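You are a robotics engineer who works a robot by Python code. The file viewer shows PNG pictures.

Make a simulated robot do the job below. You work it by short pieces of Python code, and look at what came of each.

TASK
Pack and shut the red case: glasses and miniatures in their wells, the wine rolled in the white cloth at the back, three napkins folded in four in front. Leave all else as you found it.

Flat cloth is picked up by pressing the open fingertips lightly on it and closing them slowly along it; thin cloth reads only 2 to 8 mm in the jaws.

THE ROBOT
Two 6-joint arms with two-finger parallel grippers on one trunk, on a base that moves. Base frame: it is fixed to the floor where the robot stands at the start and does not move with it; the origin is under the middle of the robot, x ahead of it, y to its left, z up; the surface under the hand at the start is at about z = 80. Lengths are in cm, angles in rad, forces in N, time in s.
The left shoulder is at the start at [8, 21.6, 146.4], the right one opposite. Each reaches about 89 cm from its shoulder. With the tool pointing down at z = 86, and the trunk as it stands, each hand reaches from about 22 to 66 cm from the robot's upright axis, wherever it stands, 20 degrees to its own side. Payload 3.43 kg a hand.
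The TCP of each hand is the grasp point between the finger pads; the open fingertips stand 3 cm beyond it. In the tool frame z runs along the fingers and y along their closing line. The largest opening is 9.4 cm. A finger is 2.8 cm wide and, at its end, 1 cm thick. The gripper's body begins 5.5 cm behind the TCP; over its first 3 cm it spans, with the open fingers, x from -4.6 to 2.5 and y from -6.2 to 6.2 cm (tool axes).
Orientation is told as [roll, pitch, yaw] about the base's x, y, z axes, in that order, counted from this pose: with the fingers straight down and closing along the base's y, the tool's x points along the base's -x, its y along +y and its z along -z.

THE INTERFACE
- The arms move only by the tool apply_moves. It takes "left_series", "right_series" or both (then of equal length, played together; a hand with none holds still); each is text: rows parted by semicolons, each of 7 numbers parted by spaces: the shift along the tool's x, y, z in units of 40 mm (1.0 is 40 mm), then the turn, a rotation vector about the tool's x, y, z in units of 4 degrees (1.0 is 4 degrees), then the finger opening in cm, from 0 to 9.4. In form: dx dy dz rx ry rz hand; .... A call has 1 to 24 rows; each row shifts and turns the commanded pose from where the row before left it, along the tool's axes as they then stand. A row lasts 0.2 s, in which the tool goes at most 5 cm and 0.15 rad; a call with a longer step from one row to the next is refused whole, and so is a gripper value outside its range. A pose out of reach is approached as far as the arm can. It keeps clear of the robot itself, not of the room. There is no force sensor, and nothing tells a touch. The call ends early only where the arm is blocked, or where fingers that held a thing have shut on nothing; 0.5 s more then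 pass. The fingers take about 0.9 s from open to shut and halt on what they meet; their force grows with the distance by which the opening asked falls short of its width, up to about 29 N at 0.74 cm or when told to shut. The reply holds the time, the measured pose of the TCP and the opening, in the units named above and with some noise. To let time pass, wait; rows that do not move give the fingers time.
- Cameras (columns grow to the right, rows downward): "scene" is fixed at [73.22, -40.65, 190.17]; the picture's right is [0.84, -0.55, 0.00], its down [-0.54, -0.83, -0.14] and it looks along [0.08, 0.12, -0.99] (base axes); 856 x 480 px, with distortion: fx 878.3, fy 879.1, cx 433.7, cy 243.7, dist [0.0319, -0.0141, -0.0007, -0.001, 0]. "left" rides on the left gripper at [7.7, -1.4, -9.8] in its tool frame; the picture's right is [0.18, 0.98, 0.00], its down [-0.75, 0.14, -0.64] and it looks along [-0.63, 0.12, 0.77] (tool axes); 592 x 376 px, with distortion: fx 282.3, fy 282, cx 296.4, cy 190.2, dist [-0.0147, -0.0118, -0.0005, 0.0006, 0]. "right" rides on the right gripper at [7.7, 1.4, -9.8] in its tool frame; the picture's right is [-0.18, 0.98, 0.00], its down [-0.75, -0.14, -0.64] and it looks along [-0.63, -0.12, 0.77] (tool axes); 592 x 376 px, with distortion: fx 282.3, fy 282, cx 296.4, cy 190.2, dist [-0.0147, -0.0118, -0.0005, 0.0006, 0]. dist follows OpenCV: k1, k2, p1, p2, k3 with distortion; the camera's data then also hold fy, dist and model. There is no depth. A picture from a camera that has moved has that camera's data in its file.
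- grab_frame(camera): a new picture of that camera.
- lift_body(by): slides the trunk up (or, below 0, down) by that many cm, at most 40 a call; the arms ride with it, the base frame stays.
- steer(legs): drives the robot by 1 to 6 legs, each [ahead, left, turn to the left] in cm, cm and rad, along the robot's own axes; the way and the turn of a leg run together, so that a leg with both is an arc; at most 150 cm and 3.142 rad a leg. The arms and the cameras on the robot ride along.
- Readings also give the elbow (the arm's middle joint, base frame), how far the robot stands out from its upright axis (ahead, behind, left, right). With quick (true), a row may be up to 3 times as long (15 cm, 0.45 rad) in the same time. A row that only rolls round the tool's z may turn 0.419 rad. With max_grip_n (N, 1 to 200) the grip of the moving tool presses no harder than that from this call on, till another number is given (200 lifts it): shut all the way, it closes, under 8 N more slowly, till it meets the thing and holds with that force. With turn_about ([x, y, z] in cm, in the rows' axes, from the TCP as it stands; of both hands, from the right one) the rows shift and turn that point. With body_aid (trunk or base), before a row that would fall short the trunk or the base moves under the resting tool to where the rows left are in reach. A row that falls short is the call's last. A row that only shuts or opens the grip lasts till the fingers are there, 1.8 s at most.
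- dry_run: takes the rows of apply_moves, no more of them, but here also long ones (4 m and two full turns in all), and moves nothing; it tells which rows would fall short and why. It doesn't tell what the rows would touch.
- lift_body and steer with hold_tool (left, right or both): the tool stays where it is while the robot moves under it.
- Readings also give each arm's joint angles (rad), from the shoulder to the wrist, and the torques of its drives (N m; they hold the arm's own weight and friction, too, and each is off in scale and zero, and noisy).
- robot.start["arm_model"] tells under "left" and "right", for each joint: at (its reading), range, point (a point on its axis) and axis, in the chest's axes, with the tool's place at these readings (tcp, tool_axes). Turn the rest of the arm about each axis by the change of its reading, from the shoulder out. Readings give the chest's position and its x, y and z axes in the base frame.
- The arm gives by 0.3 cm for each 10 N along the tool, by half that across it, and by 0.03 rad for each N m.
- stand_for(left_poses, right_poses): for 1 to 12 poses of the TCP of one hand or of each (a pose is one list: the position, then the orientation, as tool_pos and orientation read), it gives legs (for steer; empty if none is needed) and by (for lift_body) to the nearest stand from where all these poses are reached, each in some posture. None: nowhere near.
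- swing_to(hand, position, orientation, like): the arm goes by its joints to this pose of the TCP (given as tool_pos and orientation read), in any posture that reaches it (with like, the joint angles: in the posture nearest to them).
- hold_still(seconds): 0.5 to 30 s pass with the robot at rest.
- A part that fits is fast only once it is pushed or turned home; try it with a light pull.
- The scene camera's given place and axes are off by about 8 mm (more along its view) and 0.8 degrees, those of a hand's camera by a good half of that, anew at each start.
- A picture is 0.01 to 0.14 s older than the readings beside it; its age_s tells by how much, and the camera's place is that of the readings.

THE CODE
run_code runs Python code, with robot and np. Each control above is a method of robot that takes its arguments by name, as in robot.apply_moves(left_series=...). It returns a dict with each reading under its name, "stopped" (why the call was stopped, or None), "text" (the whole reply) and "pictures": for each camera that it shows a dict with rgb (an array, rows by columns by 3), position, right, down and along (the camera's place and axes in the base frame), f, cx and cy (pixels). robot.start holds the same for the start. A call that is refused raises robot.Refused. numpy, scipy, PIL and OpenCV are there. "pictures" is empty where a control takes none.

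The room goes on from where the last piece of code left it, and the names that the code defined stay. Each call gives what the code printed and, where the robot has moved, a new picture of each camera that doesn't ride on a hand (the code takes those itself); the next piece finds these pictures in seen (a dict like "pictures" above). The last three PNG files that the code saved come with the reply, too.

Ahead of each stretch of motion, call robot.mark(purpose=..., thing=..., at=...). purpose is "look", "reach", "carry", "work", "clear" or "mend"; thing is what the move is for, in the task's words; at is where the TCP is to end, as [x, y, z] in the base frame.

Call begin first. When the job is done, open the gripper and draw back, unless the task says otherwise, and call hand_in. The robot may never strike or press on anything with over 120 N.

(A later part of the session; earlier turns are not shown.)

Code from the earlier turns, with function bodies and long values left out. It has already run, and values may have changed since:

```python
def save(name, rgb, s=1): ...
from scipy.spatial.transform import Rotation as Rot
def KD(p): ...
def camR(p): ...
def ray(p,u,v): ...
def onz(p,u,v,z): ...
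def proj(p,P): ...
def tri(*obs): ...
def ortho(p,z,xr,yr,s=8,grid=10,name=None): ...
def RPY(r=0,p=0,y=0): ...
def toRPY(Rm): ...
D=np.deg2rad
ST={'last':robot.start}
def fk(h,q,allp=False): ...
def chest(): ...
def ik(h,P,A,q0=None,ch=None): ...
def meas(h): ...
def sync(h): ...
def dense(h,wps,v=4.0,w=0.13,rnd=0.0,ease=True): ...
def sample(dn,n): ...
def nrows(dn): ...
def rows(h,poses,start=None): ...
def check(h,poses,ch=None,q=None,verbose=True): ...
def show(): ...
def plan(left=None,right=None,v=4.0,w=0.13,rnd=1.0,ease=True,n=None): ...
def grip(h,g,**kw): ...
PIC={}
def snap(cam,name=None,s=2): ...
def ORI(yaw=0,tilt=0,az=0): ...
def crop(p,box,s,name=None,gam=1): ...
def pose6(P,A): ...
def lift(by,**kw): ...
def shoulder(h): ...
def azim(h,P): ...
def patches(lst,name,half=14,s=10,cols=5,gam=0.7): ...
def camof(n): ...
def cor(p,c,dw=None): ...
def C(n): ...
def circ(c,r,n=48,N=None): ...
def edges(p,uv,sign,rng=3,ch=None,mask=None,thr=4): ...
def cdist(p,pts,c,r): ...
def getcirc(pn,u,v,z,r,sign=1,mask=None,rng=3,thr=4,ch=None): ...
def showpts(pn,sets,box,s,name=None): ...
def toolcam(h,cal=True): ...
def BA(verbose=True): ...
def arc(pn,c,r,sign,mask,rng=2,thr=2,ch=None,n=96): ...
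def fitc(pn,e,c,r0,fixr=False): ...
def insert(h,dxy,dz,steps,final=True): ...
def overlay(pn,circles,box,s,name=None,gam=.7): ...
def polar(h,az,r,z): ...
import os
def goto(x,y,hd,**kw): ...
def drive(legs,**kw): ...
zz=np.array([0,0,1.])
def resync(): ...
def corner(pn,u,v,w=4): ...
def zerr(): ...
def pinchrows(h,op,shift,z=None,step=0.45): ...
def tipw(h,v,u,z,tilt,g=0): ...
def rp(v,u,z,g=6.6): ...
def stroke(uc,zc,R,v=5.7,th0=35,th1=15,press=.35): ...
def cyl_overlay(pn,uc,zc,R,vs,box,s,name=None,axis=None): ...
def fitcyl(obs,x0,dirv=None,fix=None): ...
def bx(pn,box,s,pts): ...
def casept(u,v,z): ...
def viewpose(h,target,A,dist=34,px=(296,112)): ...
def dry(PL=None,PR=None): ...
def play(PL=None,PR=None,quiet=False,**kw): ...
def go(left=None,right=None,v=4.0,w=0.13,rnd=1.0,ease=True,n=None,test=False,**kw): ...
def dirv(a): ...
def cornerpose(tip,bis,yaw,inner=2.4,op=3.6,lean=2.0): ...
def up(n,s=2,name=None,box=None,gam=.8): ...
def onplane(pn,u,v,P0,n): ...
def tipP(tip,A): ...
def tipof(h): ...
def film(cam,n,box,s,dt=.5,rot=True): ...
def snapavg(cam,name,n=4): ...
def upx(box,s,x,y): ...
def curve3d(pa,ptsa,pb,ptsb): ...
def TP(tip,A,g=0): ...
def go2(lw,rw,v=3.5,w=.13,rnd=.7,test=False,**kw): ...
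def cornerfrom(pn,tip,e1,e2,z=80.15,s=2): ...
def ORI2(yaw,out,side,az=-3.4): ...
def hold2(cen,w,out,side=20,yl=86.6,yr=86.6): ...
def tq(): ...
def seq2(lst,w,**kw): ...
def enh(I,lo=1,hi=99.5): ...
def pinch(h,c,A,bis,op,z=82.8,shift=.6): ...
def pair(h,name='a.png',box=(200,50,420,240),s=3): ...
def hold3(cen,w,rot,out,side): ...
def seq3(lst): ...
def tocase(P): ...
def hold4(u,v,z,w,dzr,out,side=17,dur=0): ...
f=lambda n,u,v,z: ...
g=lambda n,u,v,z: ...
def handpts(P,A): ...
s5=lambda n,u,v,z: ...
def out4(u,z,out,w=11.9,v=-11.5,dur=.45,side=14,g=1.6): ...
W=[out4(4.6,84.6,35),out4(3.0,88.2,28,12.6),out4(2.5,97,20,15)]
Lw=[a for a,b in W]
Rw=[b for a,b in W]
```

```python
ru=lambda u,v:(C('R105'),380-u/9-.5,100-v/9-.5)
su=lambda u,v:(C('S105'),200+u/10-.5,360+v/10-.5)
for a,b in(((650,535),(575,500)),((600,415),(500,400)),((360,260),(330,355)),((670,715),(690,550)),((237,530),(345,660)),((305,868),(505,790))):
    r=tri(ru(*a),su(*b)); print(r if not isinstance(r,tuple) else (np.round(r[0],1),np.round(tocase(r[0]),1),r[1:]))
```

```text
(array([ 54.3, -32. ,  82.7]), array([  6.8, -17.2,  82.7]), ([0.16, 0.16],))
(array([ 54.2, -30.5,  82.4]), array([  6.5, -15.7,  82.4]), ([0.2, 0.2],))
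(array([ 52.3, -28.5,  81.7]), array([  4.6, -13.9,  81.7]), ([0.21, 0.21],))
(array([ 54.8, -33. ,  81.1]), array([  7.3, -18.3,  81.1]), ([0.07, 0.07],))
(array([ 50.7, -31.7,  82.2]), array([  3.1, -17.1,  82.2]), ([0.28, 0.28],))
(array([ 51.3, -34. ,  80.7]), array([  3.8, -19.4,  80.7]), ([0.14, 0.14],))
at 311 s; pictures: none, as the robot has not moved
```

```python
for nm,Pq in(('beige',np.array([65,44,81.])),('purple',np.array([86,44,81.]))):
    res=[]
    for k,p in PIC.items():
        if k[0] not in 'LR': continue
        c=C(k); d=Pq-np.array(c['position']); 
        if d@np.array(c['along'])<0.5*np.linalg.norm(d): continue
        uv=proj(c,Pq[None])[0]
        if 0<uv[0]<592 and 0<uv[1]<225: res.append((round(np.linalg.norm(d)),k,np.round(uv).tolist(),np.round(c['position']).tolist()))
    print(nm); [print(r) for r in sorted(res)[:8]]
```

```text
beige
(32, 'L16', [360.0, 103.0], [50.0, 32.0, 107.0])
(37, 'L37', [429.0, 138.0], [48.0, 59.0, 110.0])
(42, 'L36', [427.0, 47.0], [42.0, 51.0, 116.0])
(63, 'L1', [351.0, 200.0], [53.0, 7.0, 130.0])
(68, 'R53', [431.0, 198.0], [58.0, -12.0, 119.0])
(70, 'L0', [578.0, 100.0], [56.0, -7.0, 127.0])
(74, 'R58', [334.0, 167.0], [47.0, -16.0, 120.0])
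(75, 'R59', [336.0, 170.0], [47.0, -18.0, 120.0])
purple
(24, 'L8', [536.0, 141.0], [79.0, 26.0, 95.0])
(29, 'L7', [478.0, 99.0], [77.0, 25.0, 102.0])
(45, 'L16', [282.0, 199.0], [50.0, 32.0, 107.0])
(49, 'L63', [132.0, 215.0], [50.0, 17.0, 101.0])
(50, 'L37', [591.0, 119.0], [48.0, 59.0, 110.0])
(56, 'L36', [565.0, 40.0], [42.0, 51.0, 116.0])
(63, 'L60', [186.0, 208.0], [49.0, 17.0, 125.0])
(64, 'L58', [186.0, 222.0], [49.0, 16.0, 126.0])
at 311 s; pictures: none, as the robot has not moved
```

```python
ortho(C('L16'),81,(50,100),(26,62),24,5,'a.png'); ortho(C('L37'),81,(50,80),(26,62),28,5,'b.png'); up('L16',3,'c.png',(180,20,520,240))
```

```text
at 311 s; pictures: a.png, b.png, c.png
```

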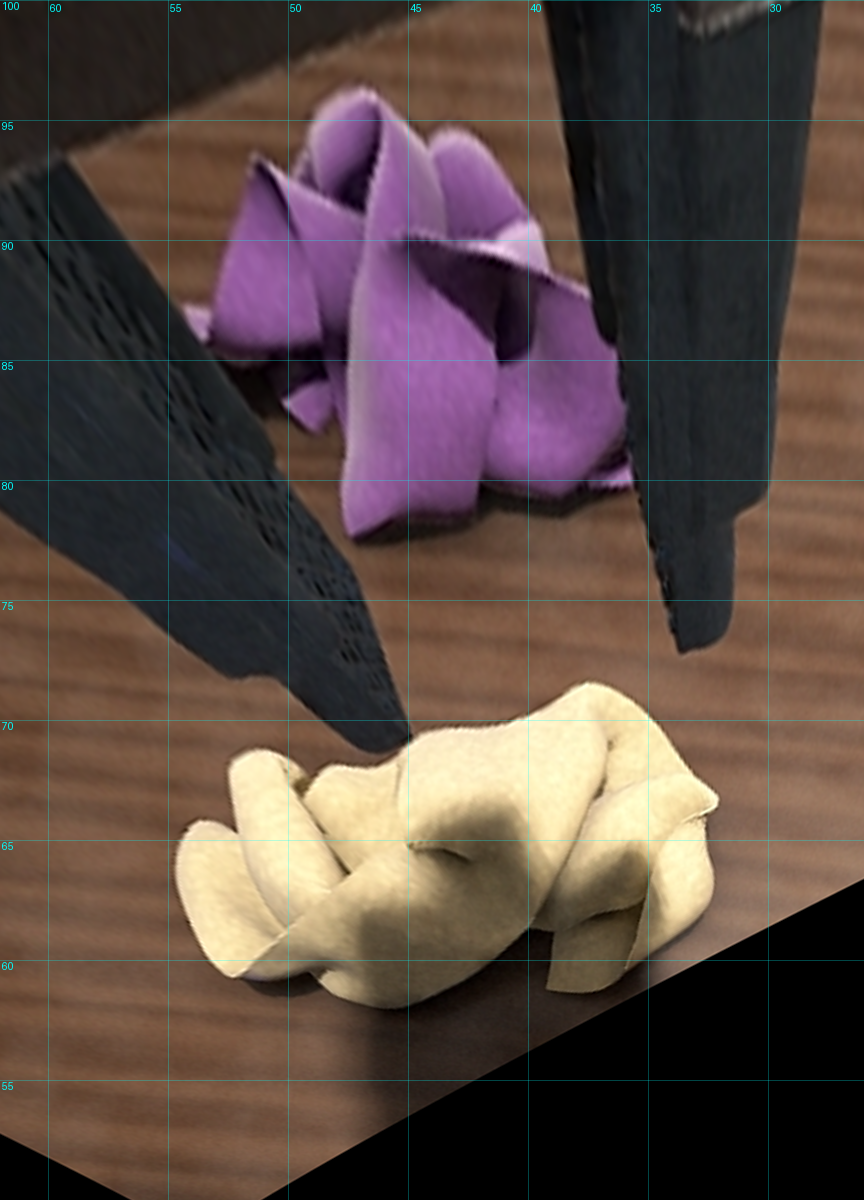

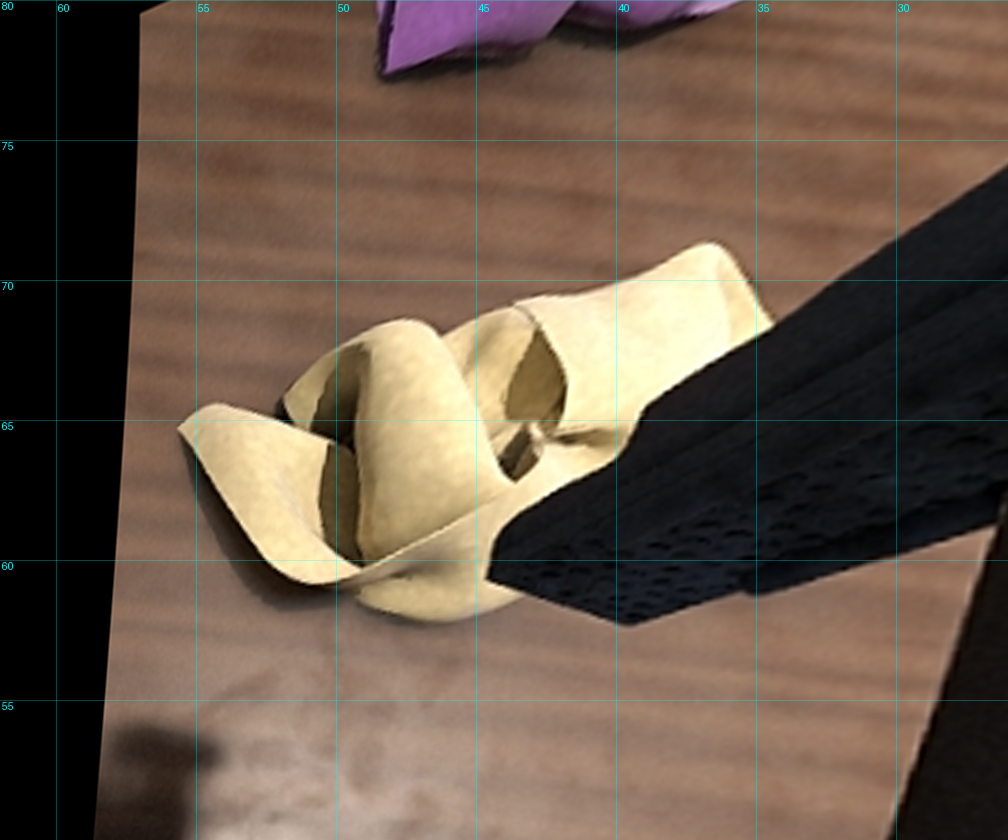

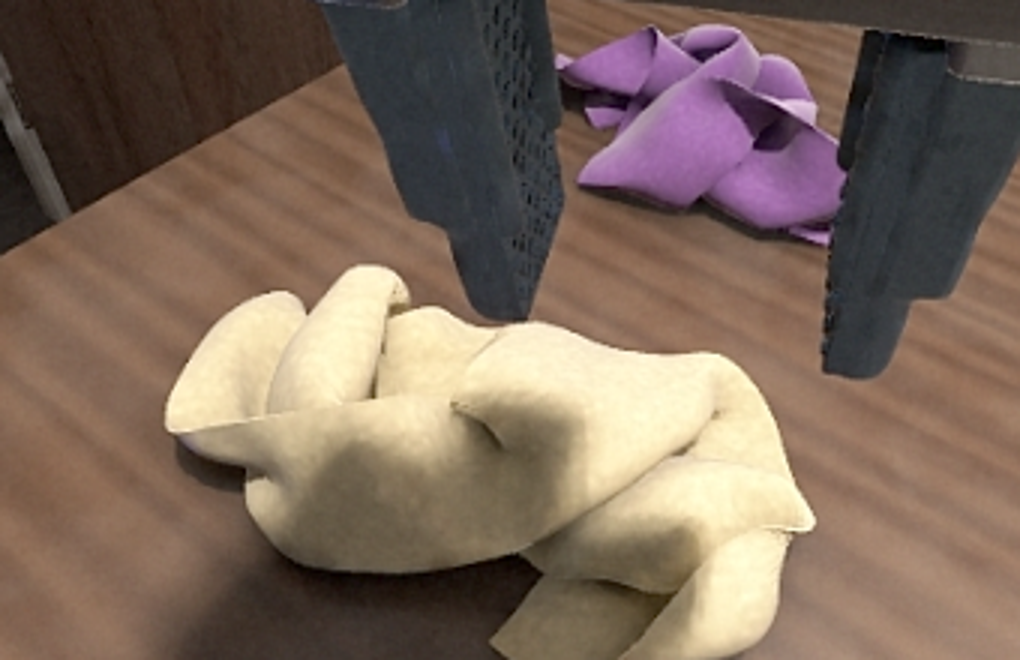

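```python
robot.mark(purpose='work',thing='blue napkin',at=list(casept(4.3,-18.4,84.7)))
As=ORI2(96,2,-3)
Rw=[TP(casept(8.5,-16,87),ORI2(94,6,2),0.0),TP(casept(10.0,-15.4,82.9),As),TP(casept(8.6,-16.1,81.75),As),TP(casept(4.4,-18.4,81.7),As),TP(casept(3.9,-18.6,83.5),As),TP(casept(3.9,-18,90),ORI2(85,6,0),1.8)]
# ready poses, as they are to stand after the drive to NB
NB=(13.5,41.0,0.0)
def rel(P,A,nb=NB):
    b=ST['last']['base'] if 'base' in ST['last'] else None
    x0,y0,h0=b; Rz=Rot.from_euler('z',h0-D(nb[2])).as_matrix()
    return Rz@(np.array(P,float)-np.array([nb[0],nb[1],0]))+np.array([x0,y0,0]),Rz@A
print([k for k in ST['last']])
```

```text
['stopped', 'text', 'clock', 'left_tool_pos', 'left_orientation', 'left_grip_width', 'left_joint angles', 'left_joint torques', 'left_elbow', 'right_tool_pos', 'right_orientation', 'right_grip_width', 'right_joint angles', 'right_joint torques', 'right_elbow', "left joints allow a turn about the tool's z of", "right joints allow a turn about the tool's z of", 'trunk travel left (down, up)', 'robot x, y, heading', 'stands out', 'chest position', 'chest axes', 'pictures']
at 311 s; pictures: none, as the robot has not moved
```

```python
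def rel(P,A,nb=NB):
    x0,y0,h0=ST['last']['robot x, y, heading']; Rz=Rot.from_euler('z',h0-D(nb[2])).as_matrix()
    return Rz@(np.array(P,float)-np.array([nb[0],nb[1],0]))+np.array([x0,y0,0]),Rz@A
AL=ORI2(-28,8,-8,0); AR=ORI2(41,8,8,0)
PLr=viewpose('left',(63,51,81.5),AL,27,(296,120)); PRr=viewpose('right',(61,39,81),AR,27,(296,120))
print(PLr.round(1),PRr.round(1))
l=rel(PLr,AL); r=rel(PRr,AR); print(l[0].round(1),r[0].round(1))
```

```text
[57.3 53.9 94.8] [55.6 35.1 94.4]
[55.3  6.5 94.8] [ 52.1 -12.1  94.4]
at 311 s; pictures: none, as the robot has not moved
```

```python
robot.mark(purpose='work',thing='blue napkin',at=list(casept(4.3,-18.4,84.7)))
Lw=[(l[0]+zz*1.5,l[1],4.0)]
dl=dense('left',Lw,3.5,.13,1); 
RR=Rw[:2]
go(left=Lw,right=Rw[:2],v=3.0,rnd=.5,quiet=True)
go(right=Rw[2:5],v=1.2,rnd=.3,quiet=True); print(zerr())
robot.mark(purpose='clear',thing='blue napkin',at=list(r[0]))
go(right=[Rw[5],(r[0]+zz*1.5,r[1],3.6)],v=3.5)
snap('scene','S106',2)
crop(PIC['S106'],(140,220,400,450),5,'a.png',gam=.8)
```

```text
([0.18, 0.02], [9.13, 9.08])
left [55.27  6.53 96.45] [ -3.2 -10.6 -32.9] g 3.86 err [0.   0.06 0.17] 0.004 q [-0.178, -0.045, 0.0, 1.901, 0.112, -1.695, -0.302]
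right [ 52.1  -12.05  95.89] [  0.5 -11.4  36.9] g 3.52 err [0.   0.06 0.01] 0.005 q [-0.389, -0.047, 0.0, 1.881, 0.073, -1.649, -0.321]
t 318.3 base [10.58, -2.92, -0.079] chest [10.64, -2.87, 147.64] stopped None
at 318 s; pictures: scene, S106.png, a.png
```

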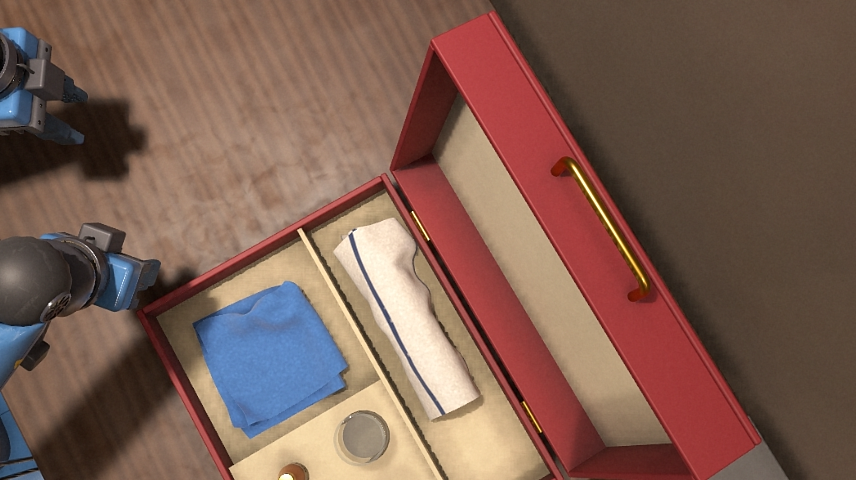

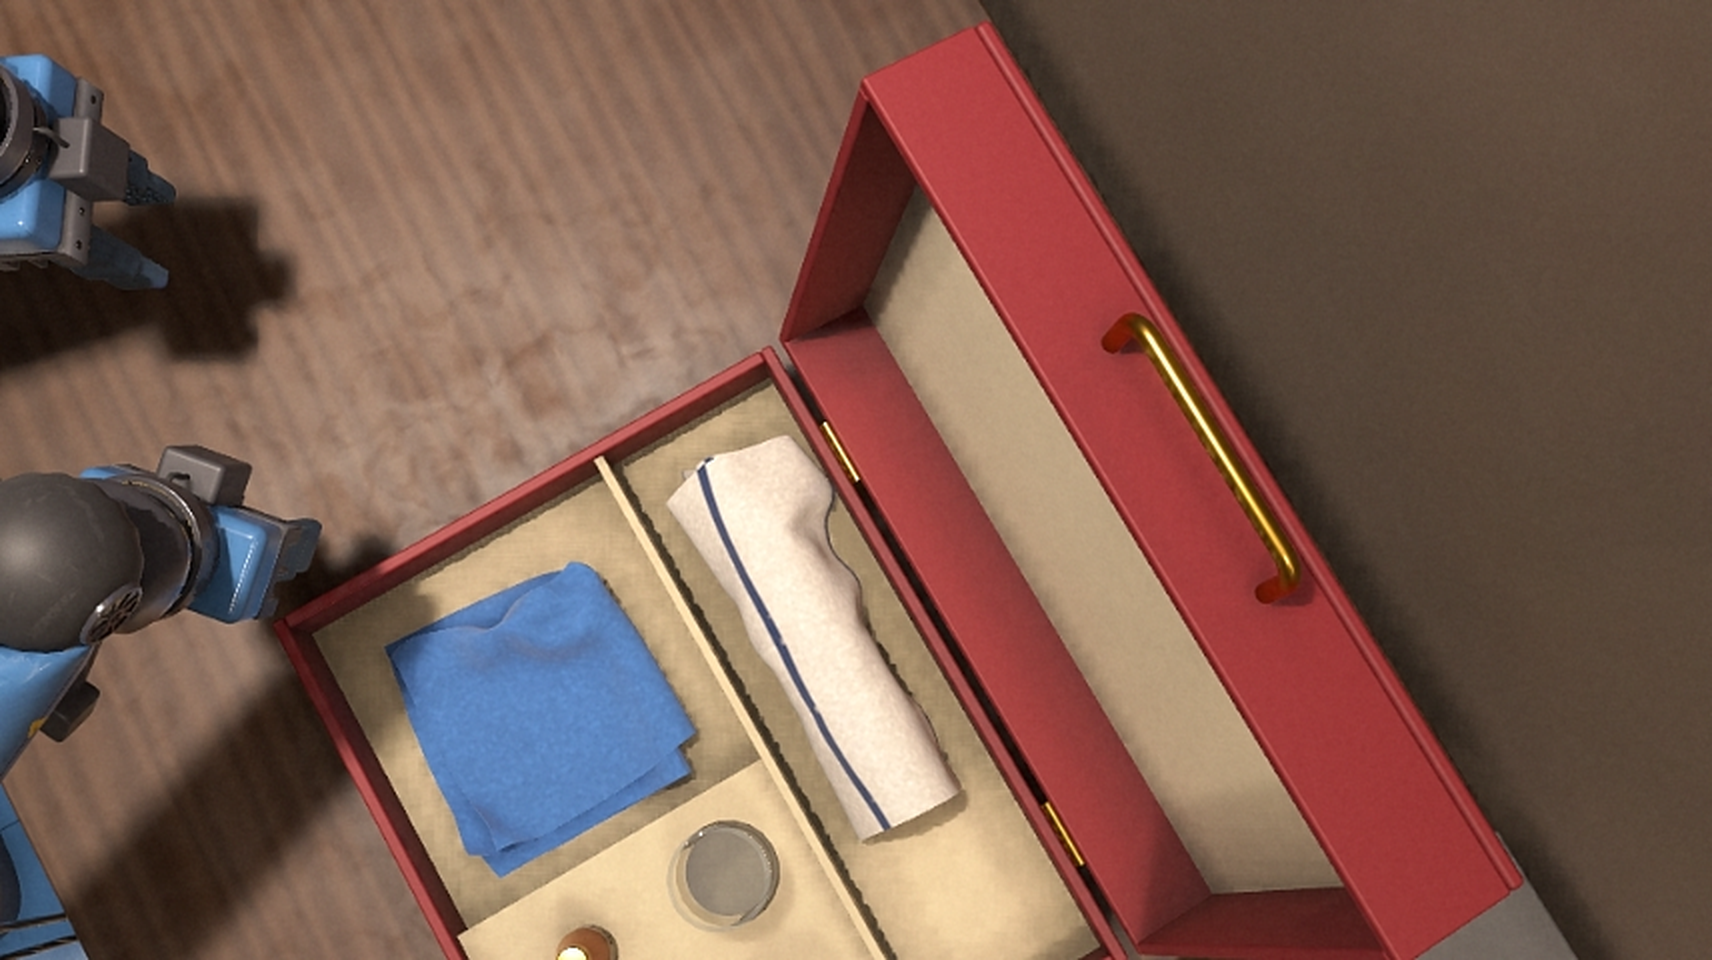

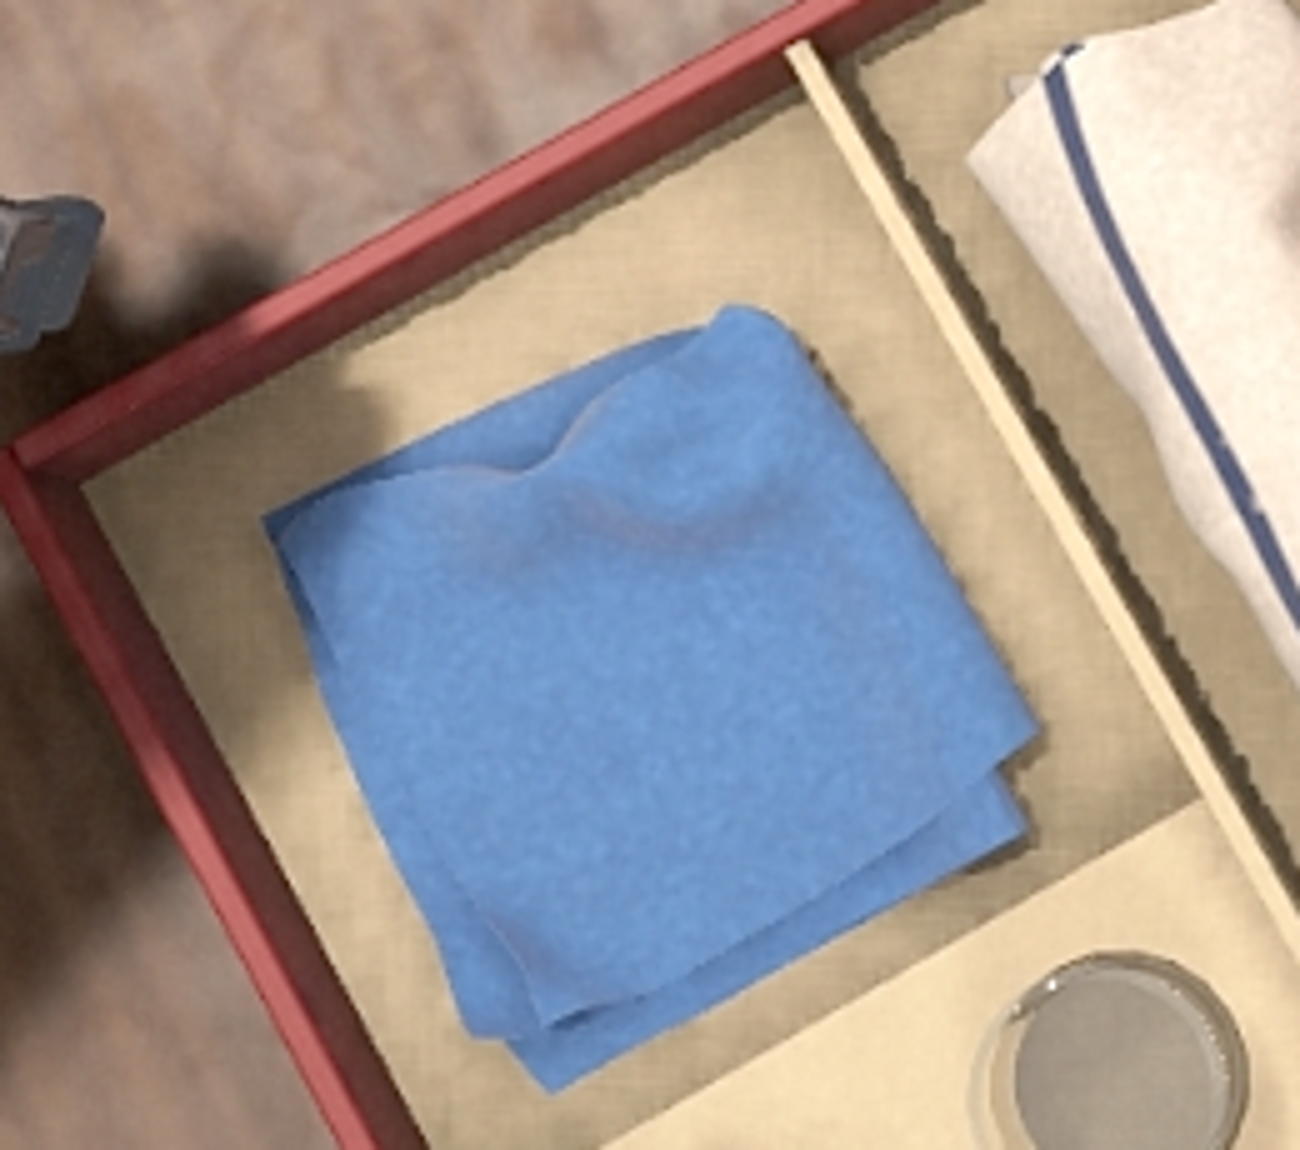

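```python
snap('left','L106a',1); snap('right','R106a',1)
robot.mark(purpose='reach',thing='beige napkin',at=[57.3,53.9,96.3])
goto(*NB); resync()
snapavg('left','L107',3); snapavg('right','R107',3)
up('L107',2,'a.png',gam=1.2); up('R107',2,'b.png',gam=1.2)
for n in('L106a','R106a','L107','R107'):
    if os.path.exists(n+'.png'): os.remove(n+'.png')
```

```text
left [56.95 53.07 96.47] [ -3.1 -10.6 -28.1] g 3.86 err [ 0.03 -0.16  0.  ] 0.0 q [-0.178, -0.045, 0.0, 1.901, 0.112, -1.693, -0.302]
right [55.36 34.24 95.87] [  0.7 -11.5  41.8] g 3.52 err [ 0.03 -0.16  0.  ] 0.0 q [-0.386, -0.047, 0.0, 1.881, 0.075, -1.649, -0.323]
t 321.4 base [13.14, 39.95, 0.005] chest [13.27, 39.89, 147.64] stopped None
at 321 s; pictures: scene, a.png, b.png
```

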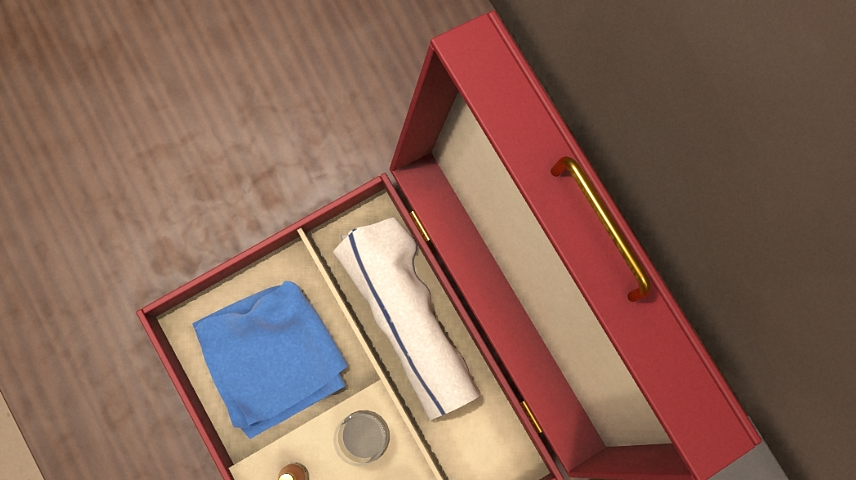

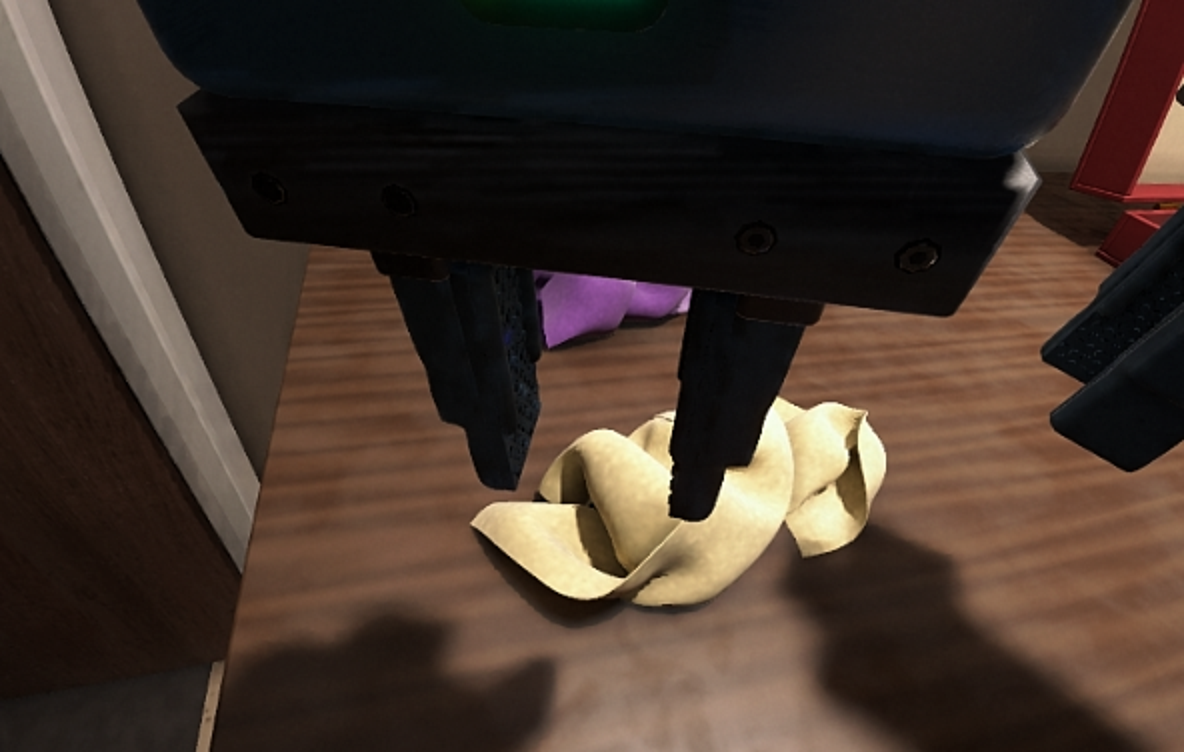

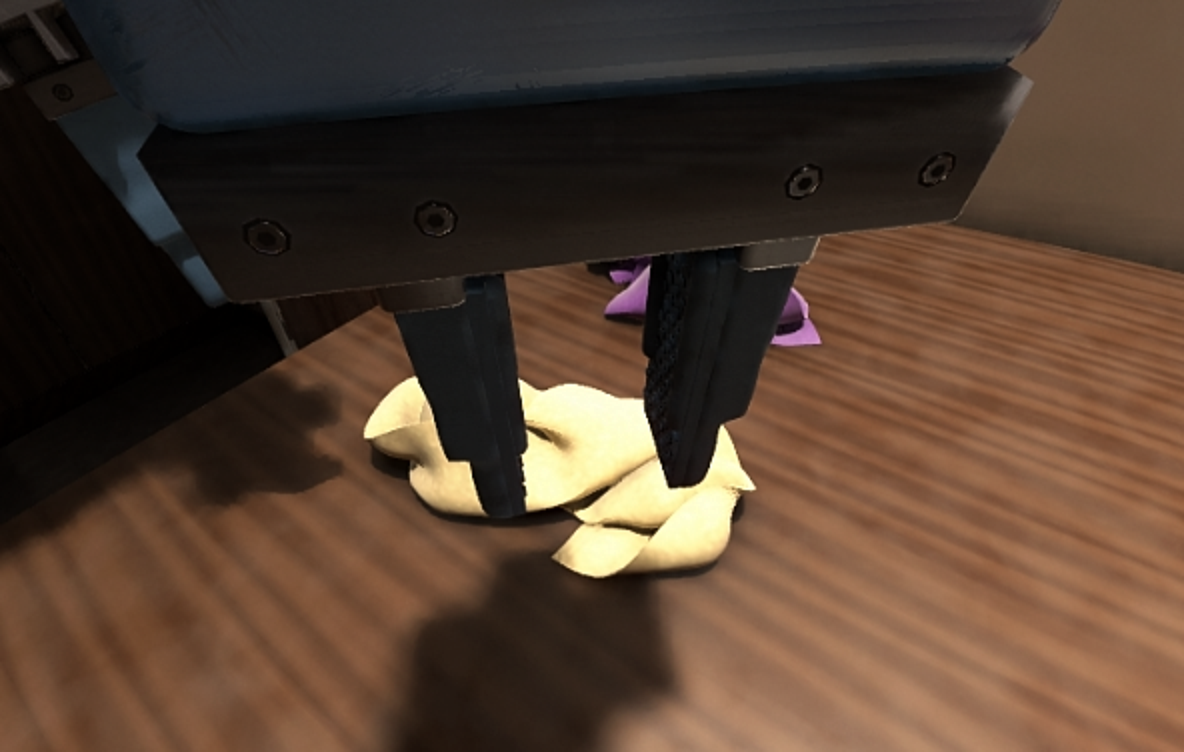

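```python
BL=(140,60,370,190); BR=(205,75,420,200)
up('L107',6,'a.png',BL,gam=1.6); up('R107',6,'b.png',BR,gam=1.8); up('L16',6,'c.png',(235,15,475,160),gam=1.8)
```

```text
at 321 s; pictures: a.png, b.png, c.png
```

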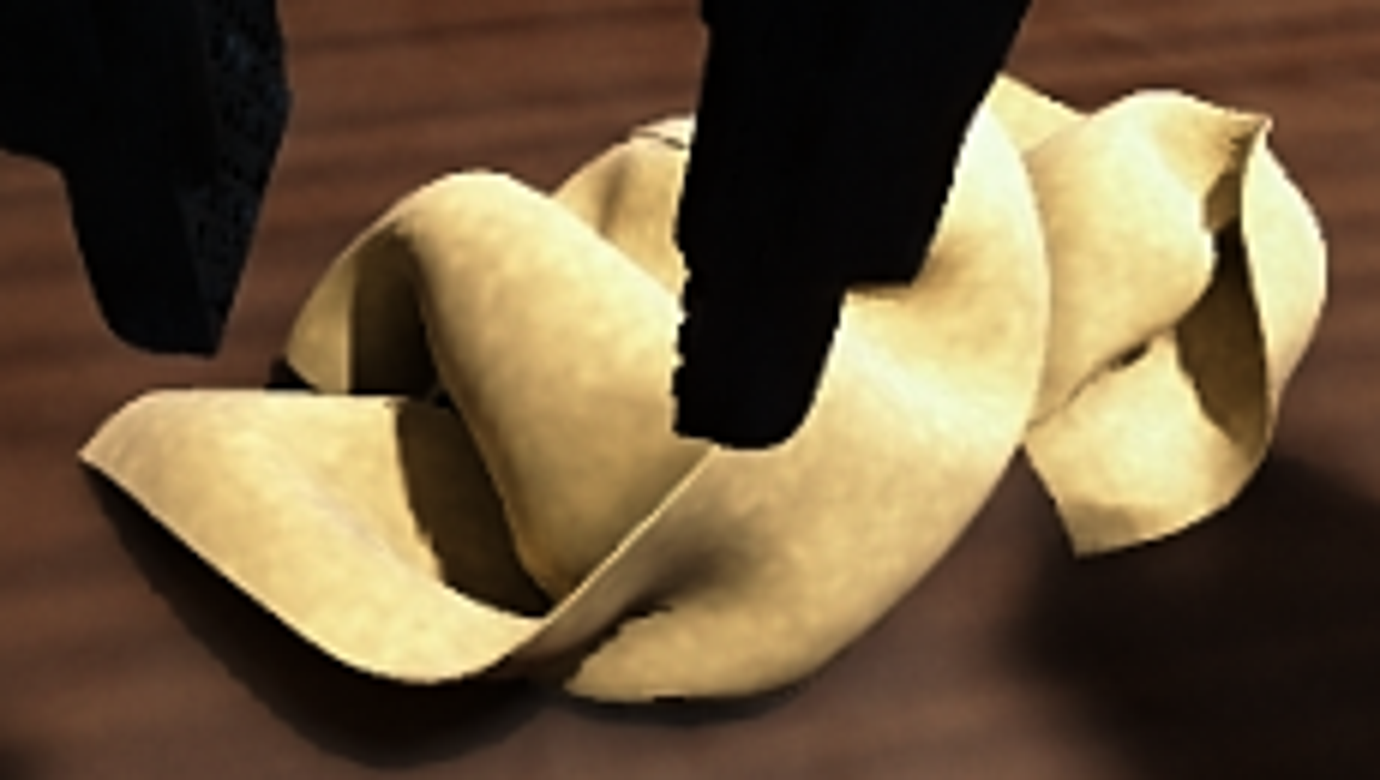

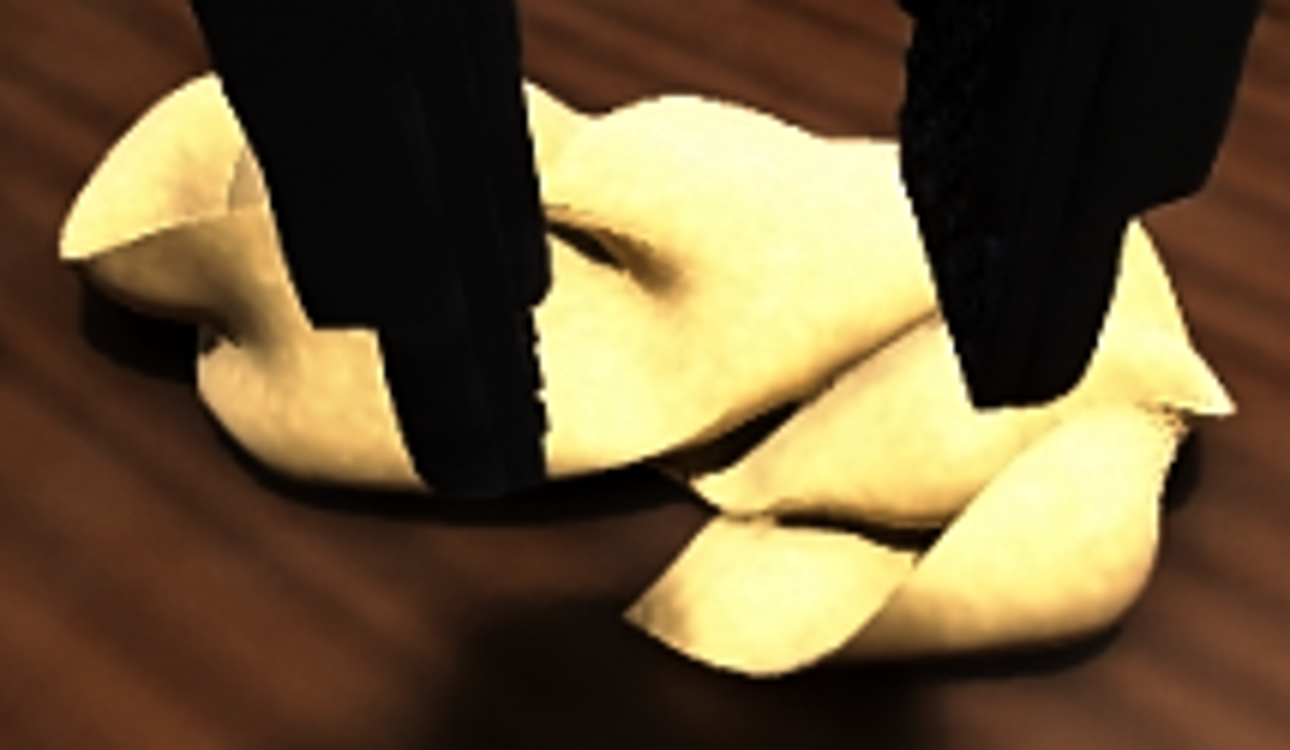

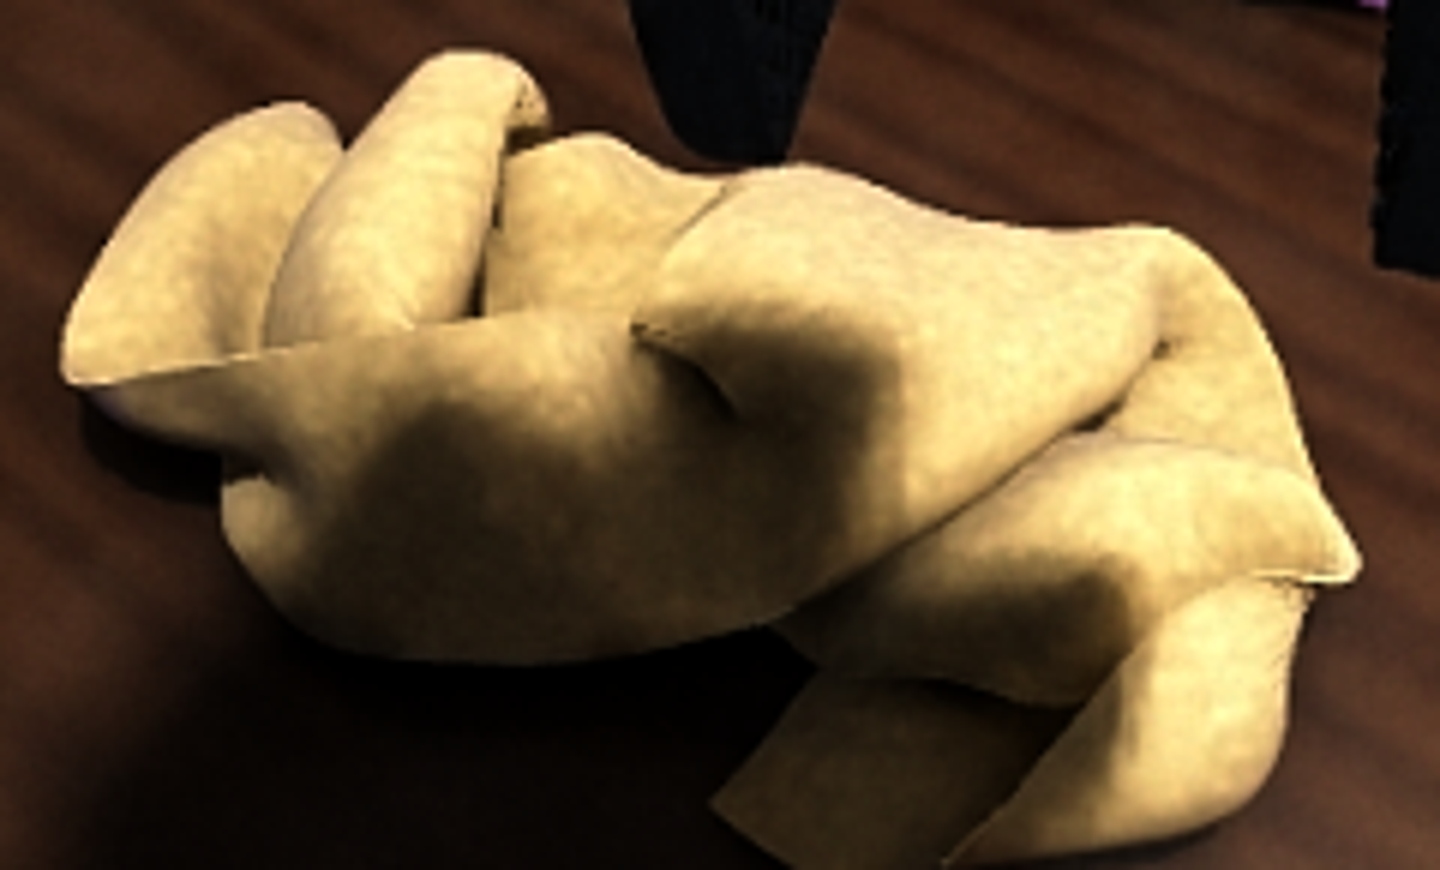

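```python
lu=lambda x,y:(C('L107'),)+upx(BL,6,x,y); ru=lambda x,y:(C('R107'),)+upx(BR,6,x,y); l16=lambda x,y:(C('L16'),)+upx((235,15,475,160),6,x,y)
def o37(px,py):
    P=np.array([80-py/28,62-px/28,81]); u,v=proj(C('L37'),P[None])[0]; return (C('L37'),u,v)
def T(*o):
    X,e=tri(*o); print(X.round(2),e); return X
print('C'); Ct=T(lu(1078,555),ru(627,615),l16(712,803))
T(lu(1025,440),ru(718,517),l16(818,675)); T(lu(1240,500),ru(770,675)); T(lu(1268,120),ru(1232,410),l16(1358,572))
print('A'); At=T(lu(82,458),o37(178,428)); T(lu(150,392),o37(215,404),l16(290,103)); T(lu(425,682),o37(320,583),l16(75,383),ru(68,258)); T(lu(395,398),o37(328,442))
for z in(80.2,):
    print(onz(*lu(1078,555),z),onz(*ru(627,615),z))
```

```text
C
[59.14 39.47 79.97] [0.05, 0.02, 0.04]
[61.4  39.11 80.1 ] [0.06, 0.02, 0.06]
[58.89 36.62 80.85] [0.06, 0.06]
[65.15 32.04 83.12] [0.17, 0.08, 0.13]
A
[65.45 55.43 79.86] [0.09, 0.09]
[65.87 54.17 80.68] [0.12, 0.13, 0.01]
[58.8  51.25 82.43] [0.31, 0.33, 0.12, 0.12]
[62.91 50.89 83.32] [0.1, 0.1]
[58.99455328 39.63640177 80.2       ] [59.04242951 39.35954092 80.2       ]
at 321 s; pictures: none, as the robot has not moved
```

```python
cL,AL=cornerpose(np.array([65.45,55.43]),-116,-26,2.5,4.2); cR,AR=cornerpose(np.array([59.1,39.48]),-52,38,2.25,3.6)
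print(cL,cR)
print(go(left=[(cL+zz*88,AL,4.2),(cL+zz*82.8,AL,4.2)],right=[(cR+zz*88,AR,3.6),(cR+zz*82.8,AR,3.6)],test=True))
def body(P,A):
    return np.array([P+A@np.array((x,y,z)) for x in np.linspace(-4.6,2.5,5) for y in np.linspace(-6.2,6.2,7) for z in(-5.5,-8.5)])
from scipy.spatial.distance import cdist
print(cdist(body(cL+zz*83,AL),body(cR+zz*83,AR)).min())
```

```text
[65.32054834 55.16458476  0.        ] [59.31258884 39.2078987   0.        ]
6 rows: every row is in reach
True
4.076321535790093
at 321 s; pictures: scene
```

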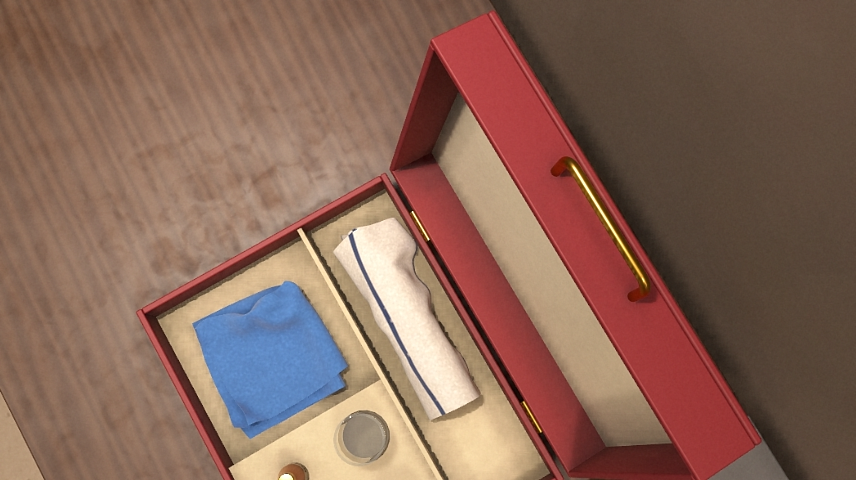

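```python
robot.mark(purpose='reach',thing='beige napkin',at=list(cL+zz*82.8))
go2([(cL+zz*88.5,AL,4.2),(cL+zz*83.8,AL,4.2)],[(cR+zz*88.5,AR,3.6),(cR+zz*83.8,AR,3.6)],v=3,rnd=.5)
snap('left','L108',1); snap('right','R108',1); os.remove('L108.png'); os.remove('R108.png')
up('L108',4,'a.png',(150,20,450,220),gam=1.1); up('R108',4,'b.png',(150,20,450,220),gam=1.1)
```

```text
7 rows; tip distance [17.  17.9] every row is in reach
left [65.28 55.22 83.78] [ -2.1   0.1 -26.2] g 4.16 err [-0.04  0.06 -0.02] 0.004 q [-0.14, 0.309, 0.0, 1.061, 0.035, -1.382, -0.332]
right [59.37 39.29 83.78] [-2.3  0.2 38. ] g 3.52 err [ 0.06  0.08 -0.02] 0.006 q [-0.51, 0.248, 0.0, 1.148, -0.04, -1.395, -0.138]
t 323.9 base [13.14, 39.97, 0.005] chest [13.27, 40.13, 147.64] stopped None
at 324 s; pictures: scene, a.png, b.png
```

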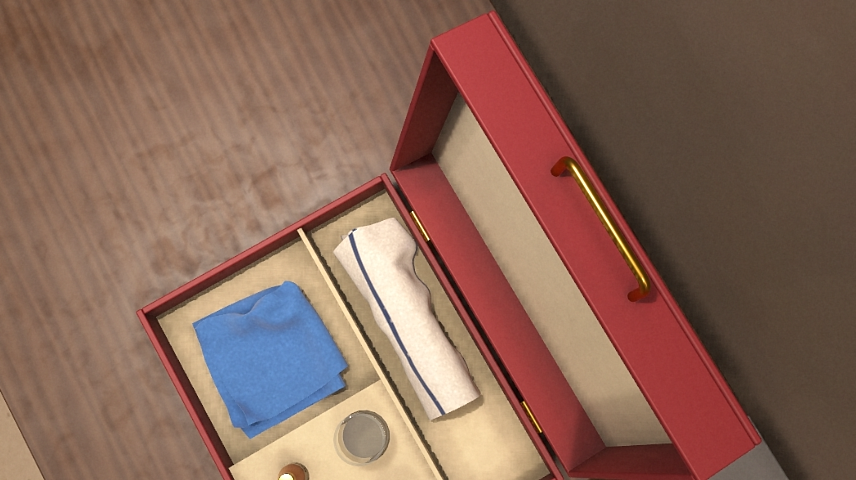

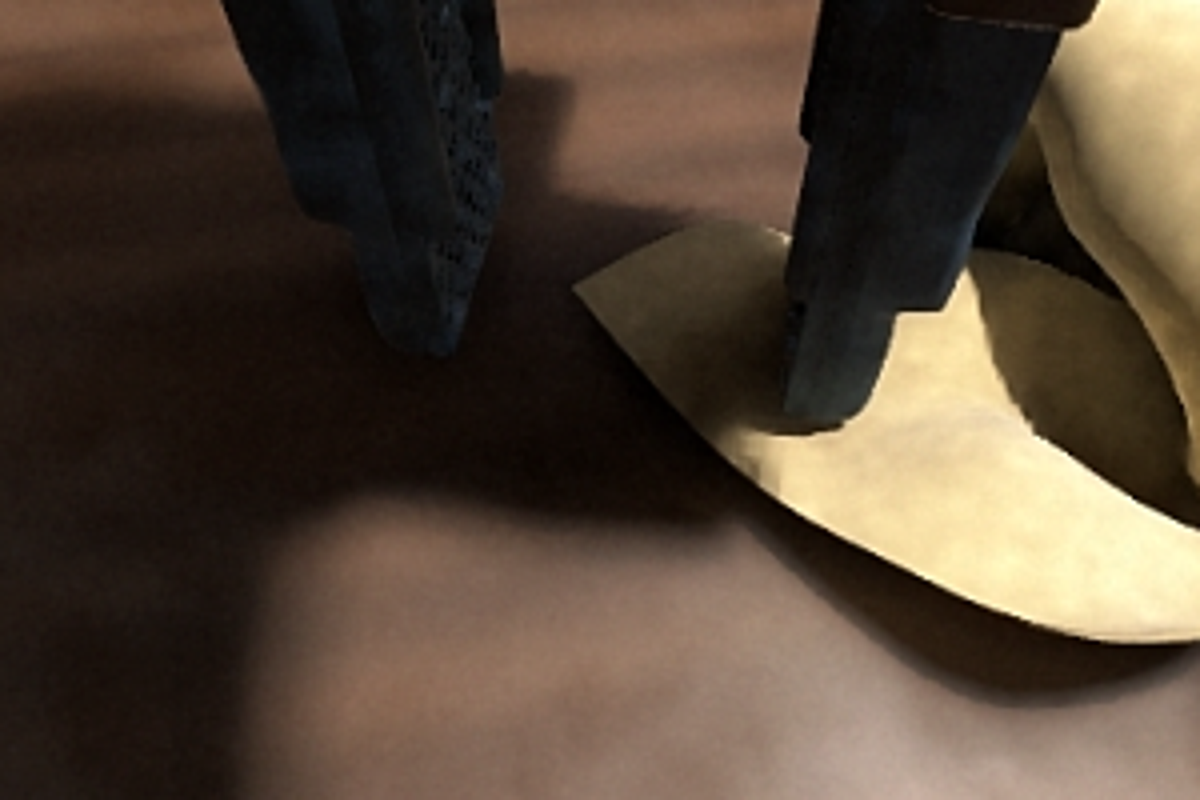

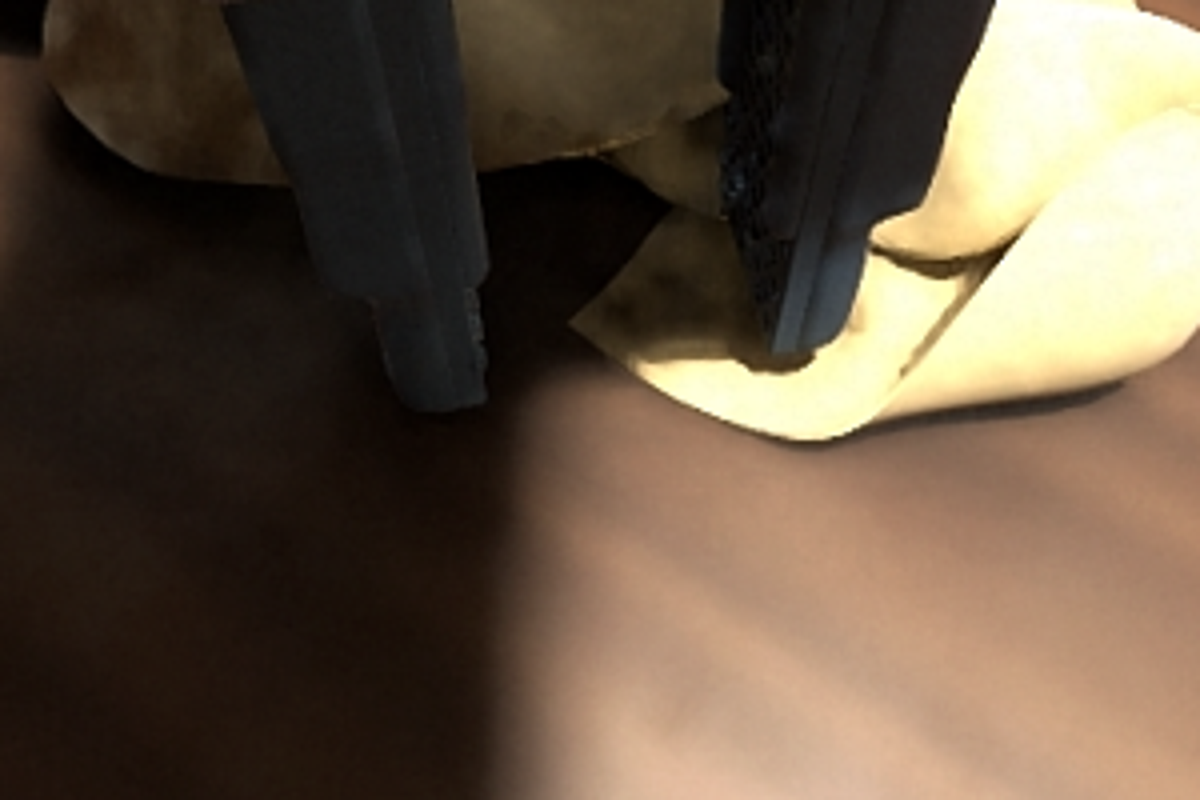

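```python
def pinch2(cL,AL,bL,opL,cR,AR,bR,opR,z=82.8,shL=.6,shR=.6):
    go2([(cL+zz*z,AL,opL)],[(cR+zz*z,AR,opR)],v=.5,rnd=0,quiet=True); print('contact',zerr())
    n=int(np.ceil(max(opL,opR)/.45))
    a=pinchrows('left',opL,dirv(bL)*shL,z-.05,opL/n+1e-6); b=pinchrows('right',opR,dirv(bR)*shR,z-.05,opR/n+1e-6)
    play(a,b,quiet=True); print('grips',meas('left')[2],meas('right')[2])
def hs(n,box=(150,20,450,220),s=4,gam=1.0,which='LR'):
    for h,k,f_ in(('left','L','a.png'),('right','R','b.png')):
        if k in which:
            snap(h,k+str(n),1); os.remove(k+str(n)+'.png'); up(k+str(n),s,f_,box,gam=gam)
robot.mark(purpose='reach',thing='beige napkin',at=list(cL+zz*82.8))
pinch2(cL,AL,-116,4.2,cR,AR,-52,3.6,shL=.8,shR=.5)
hs(109)
```

```text
2 rows; tip distance [17. 17.] every row is in reach
contact ([0.3, 0.31], [12.81, 10.73])
grips 0.14 0.0
at 330 s; pictures: scene, a.png, b.png
```

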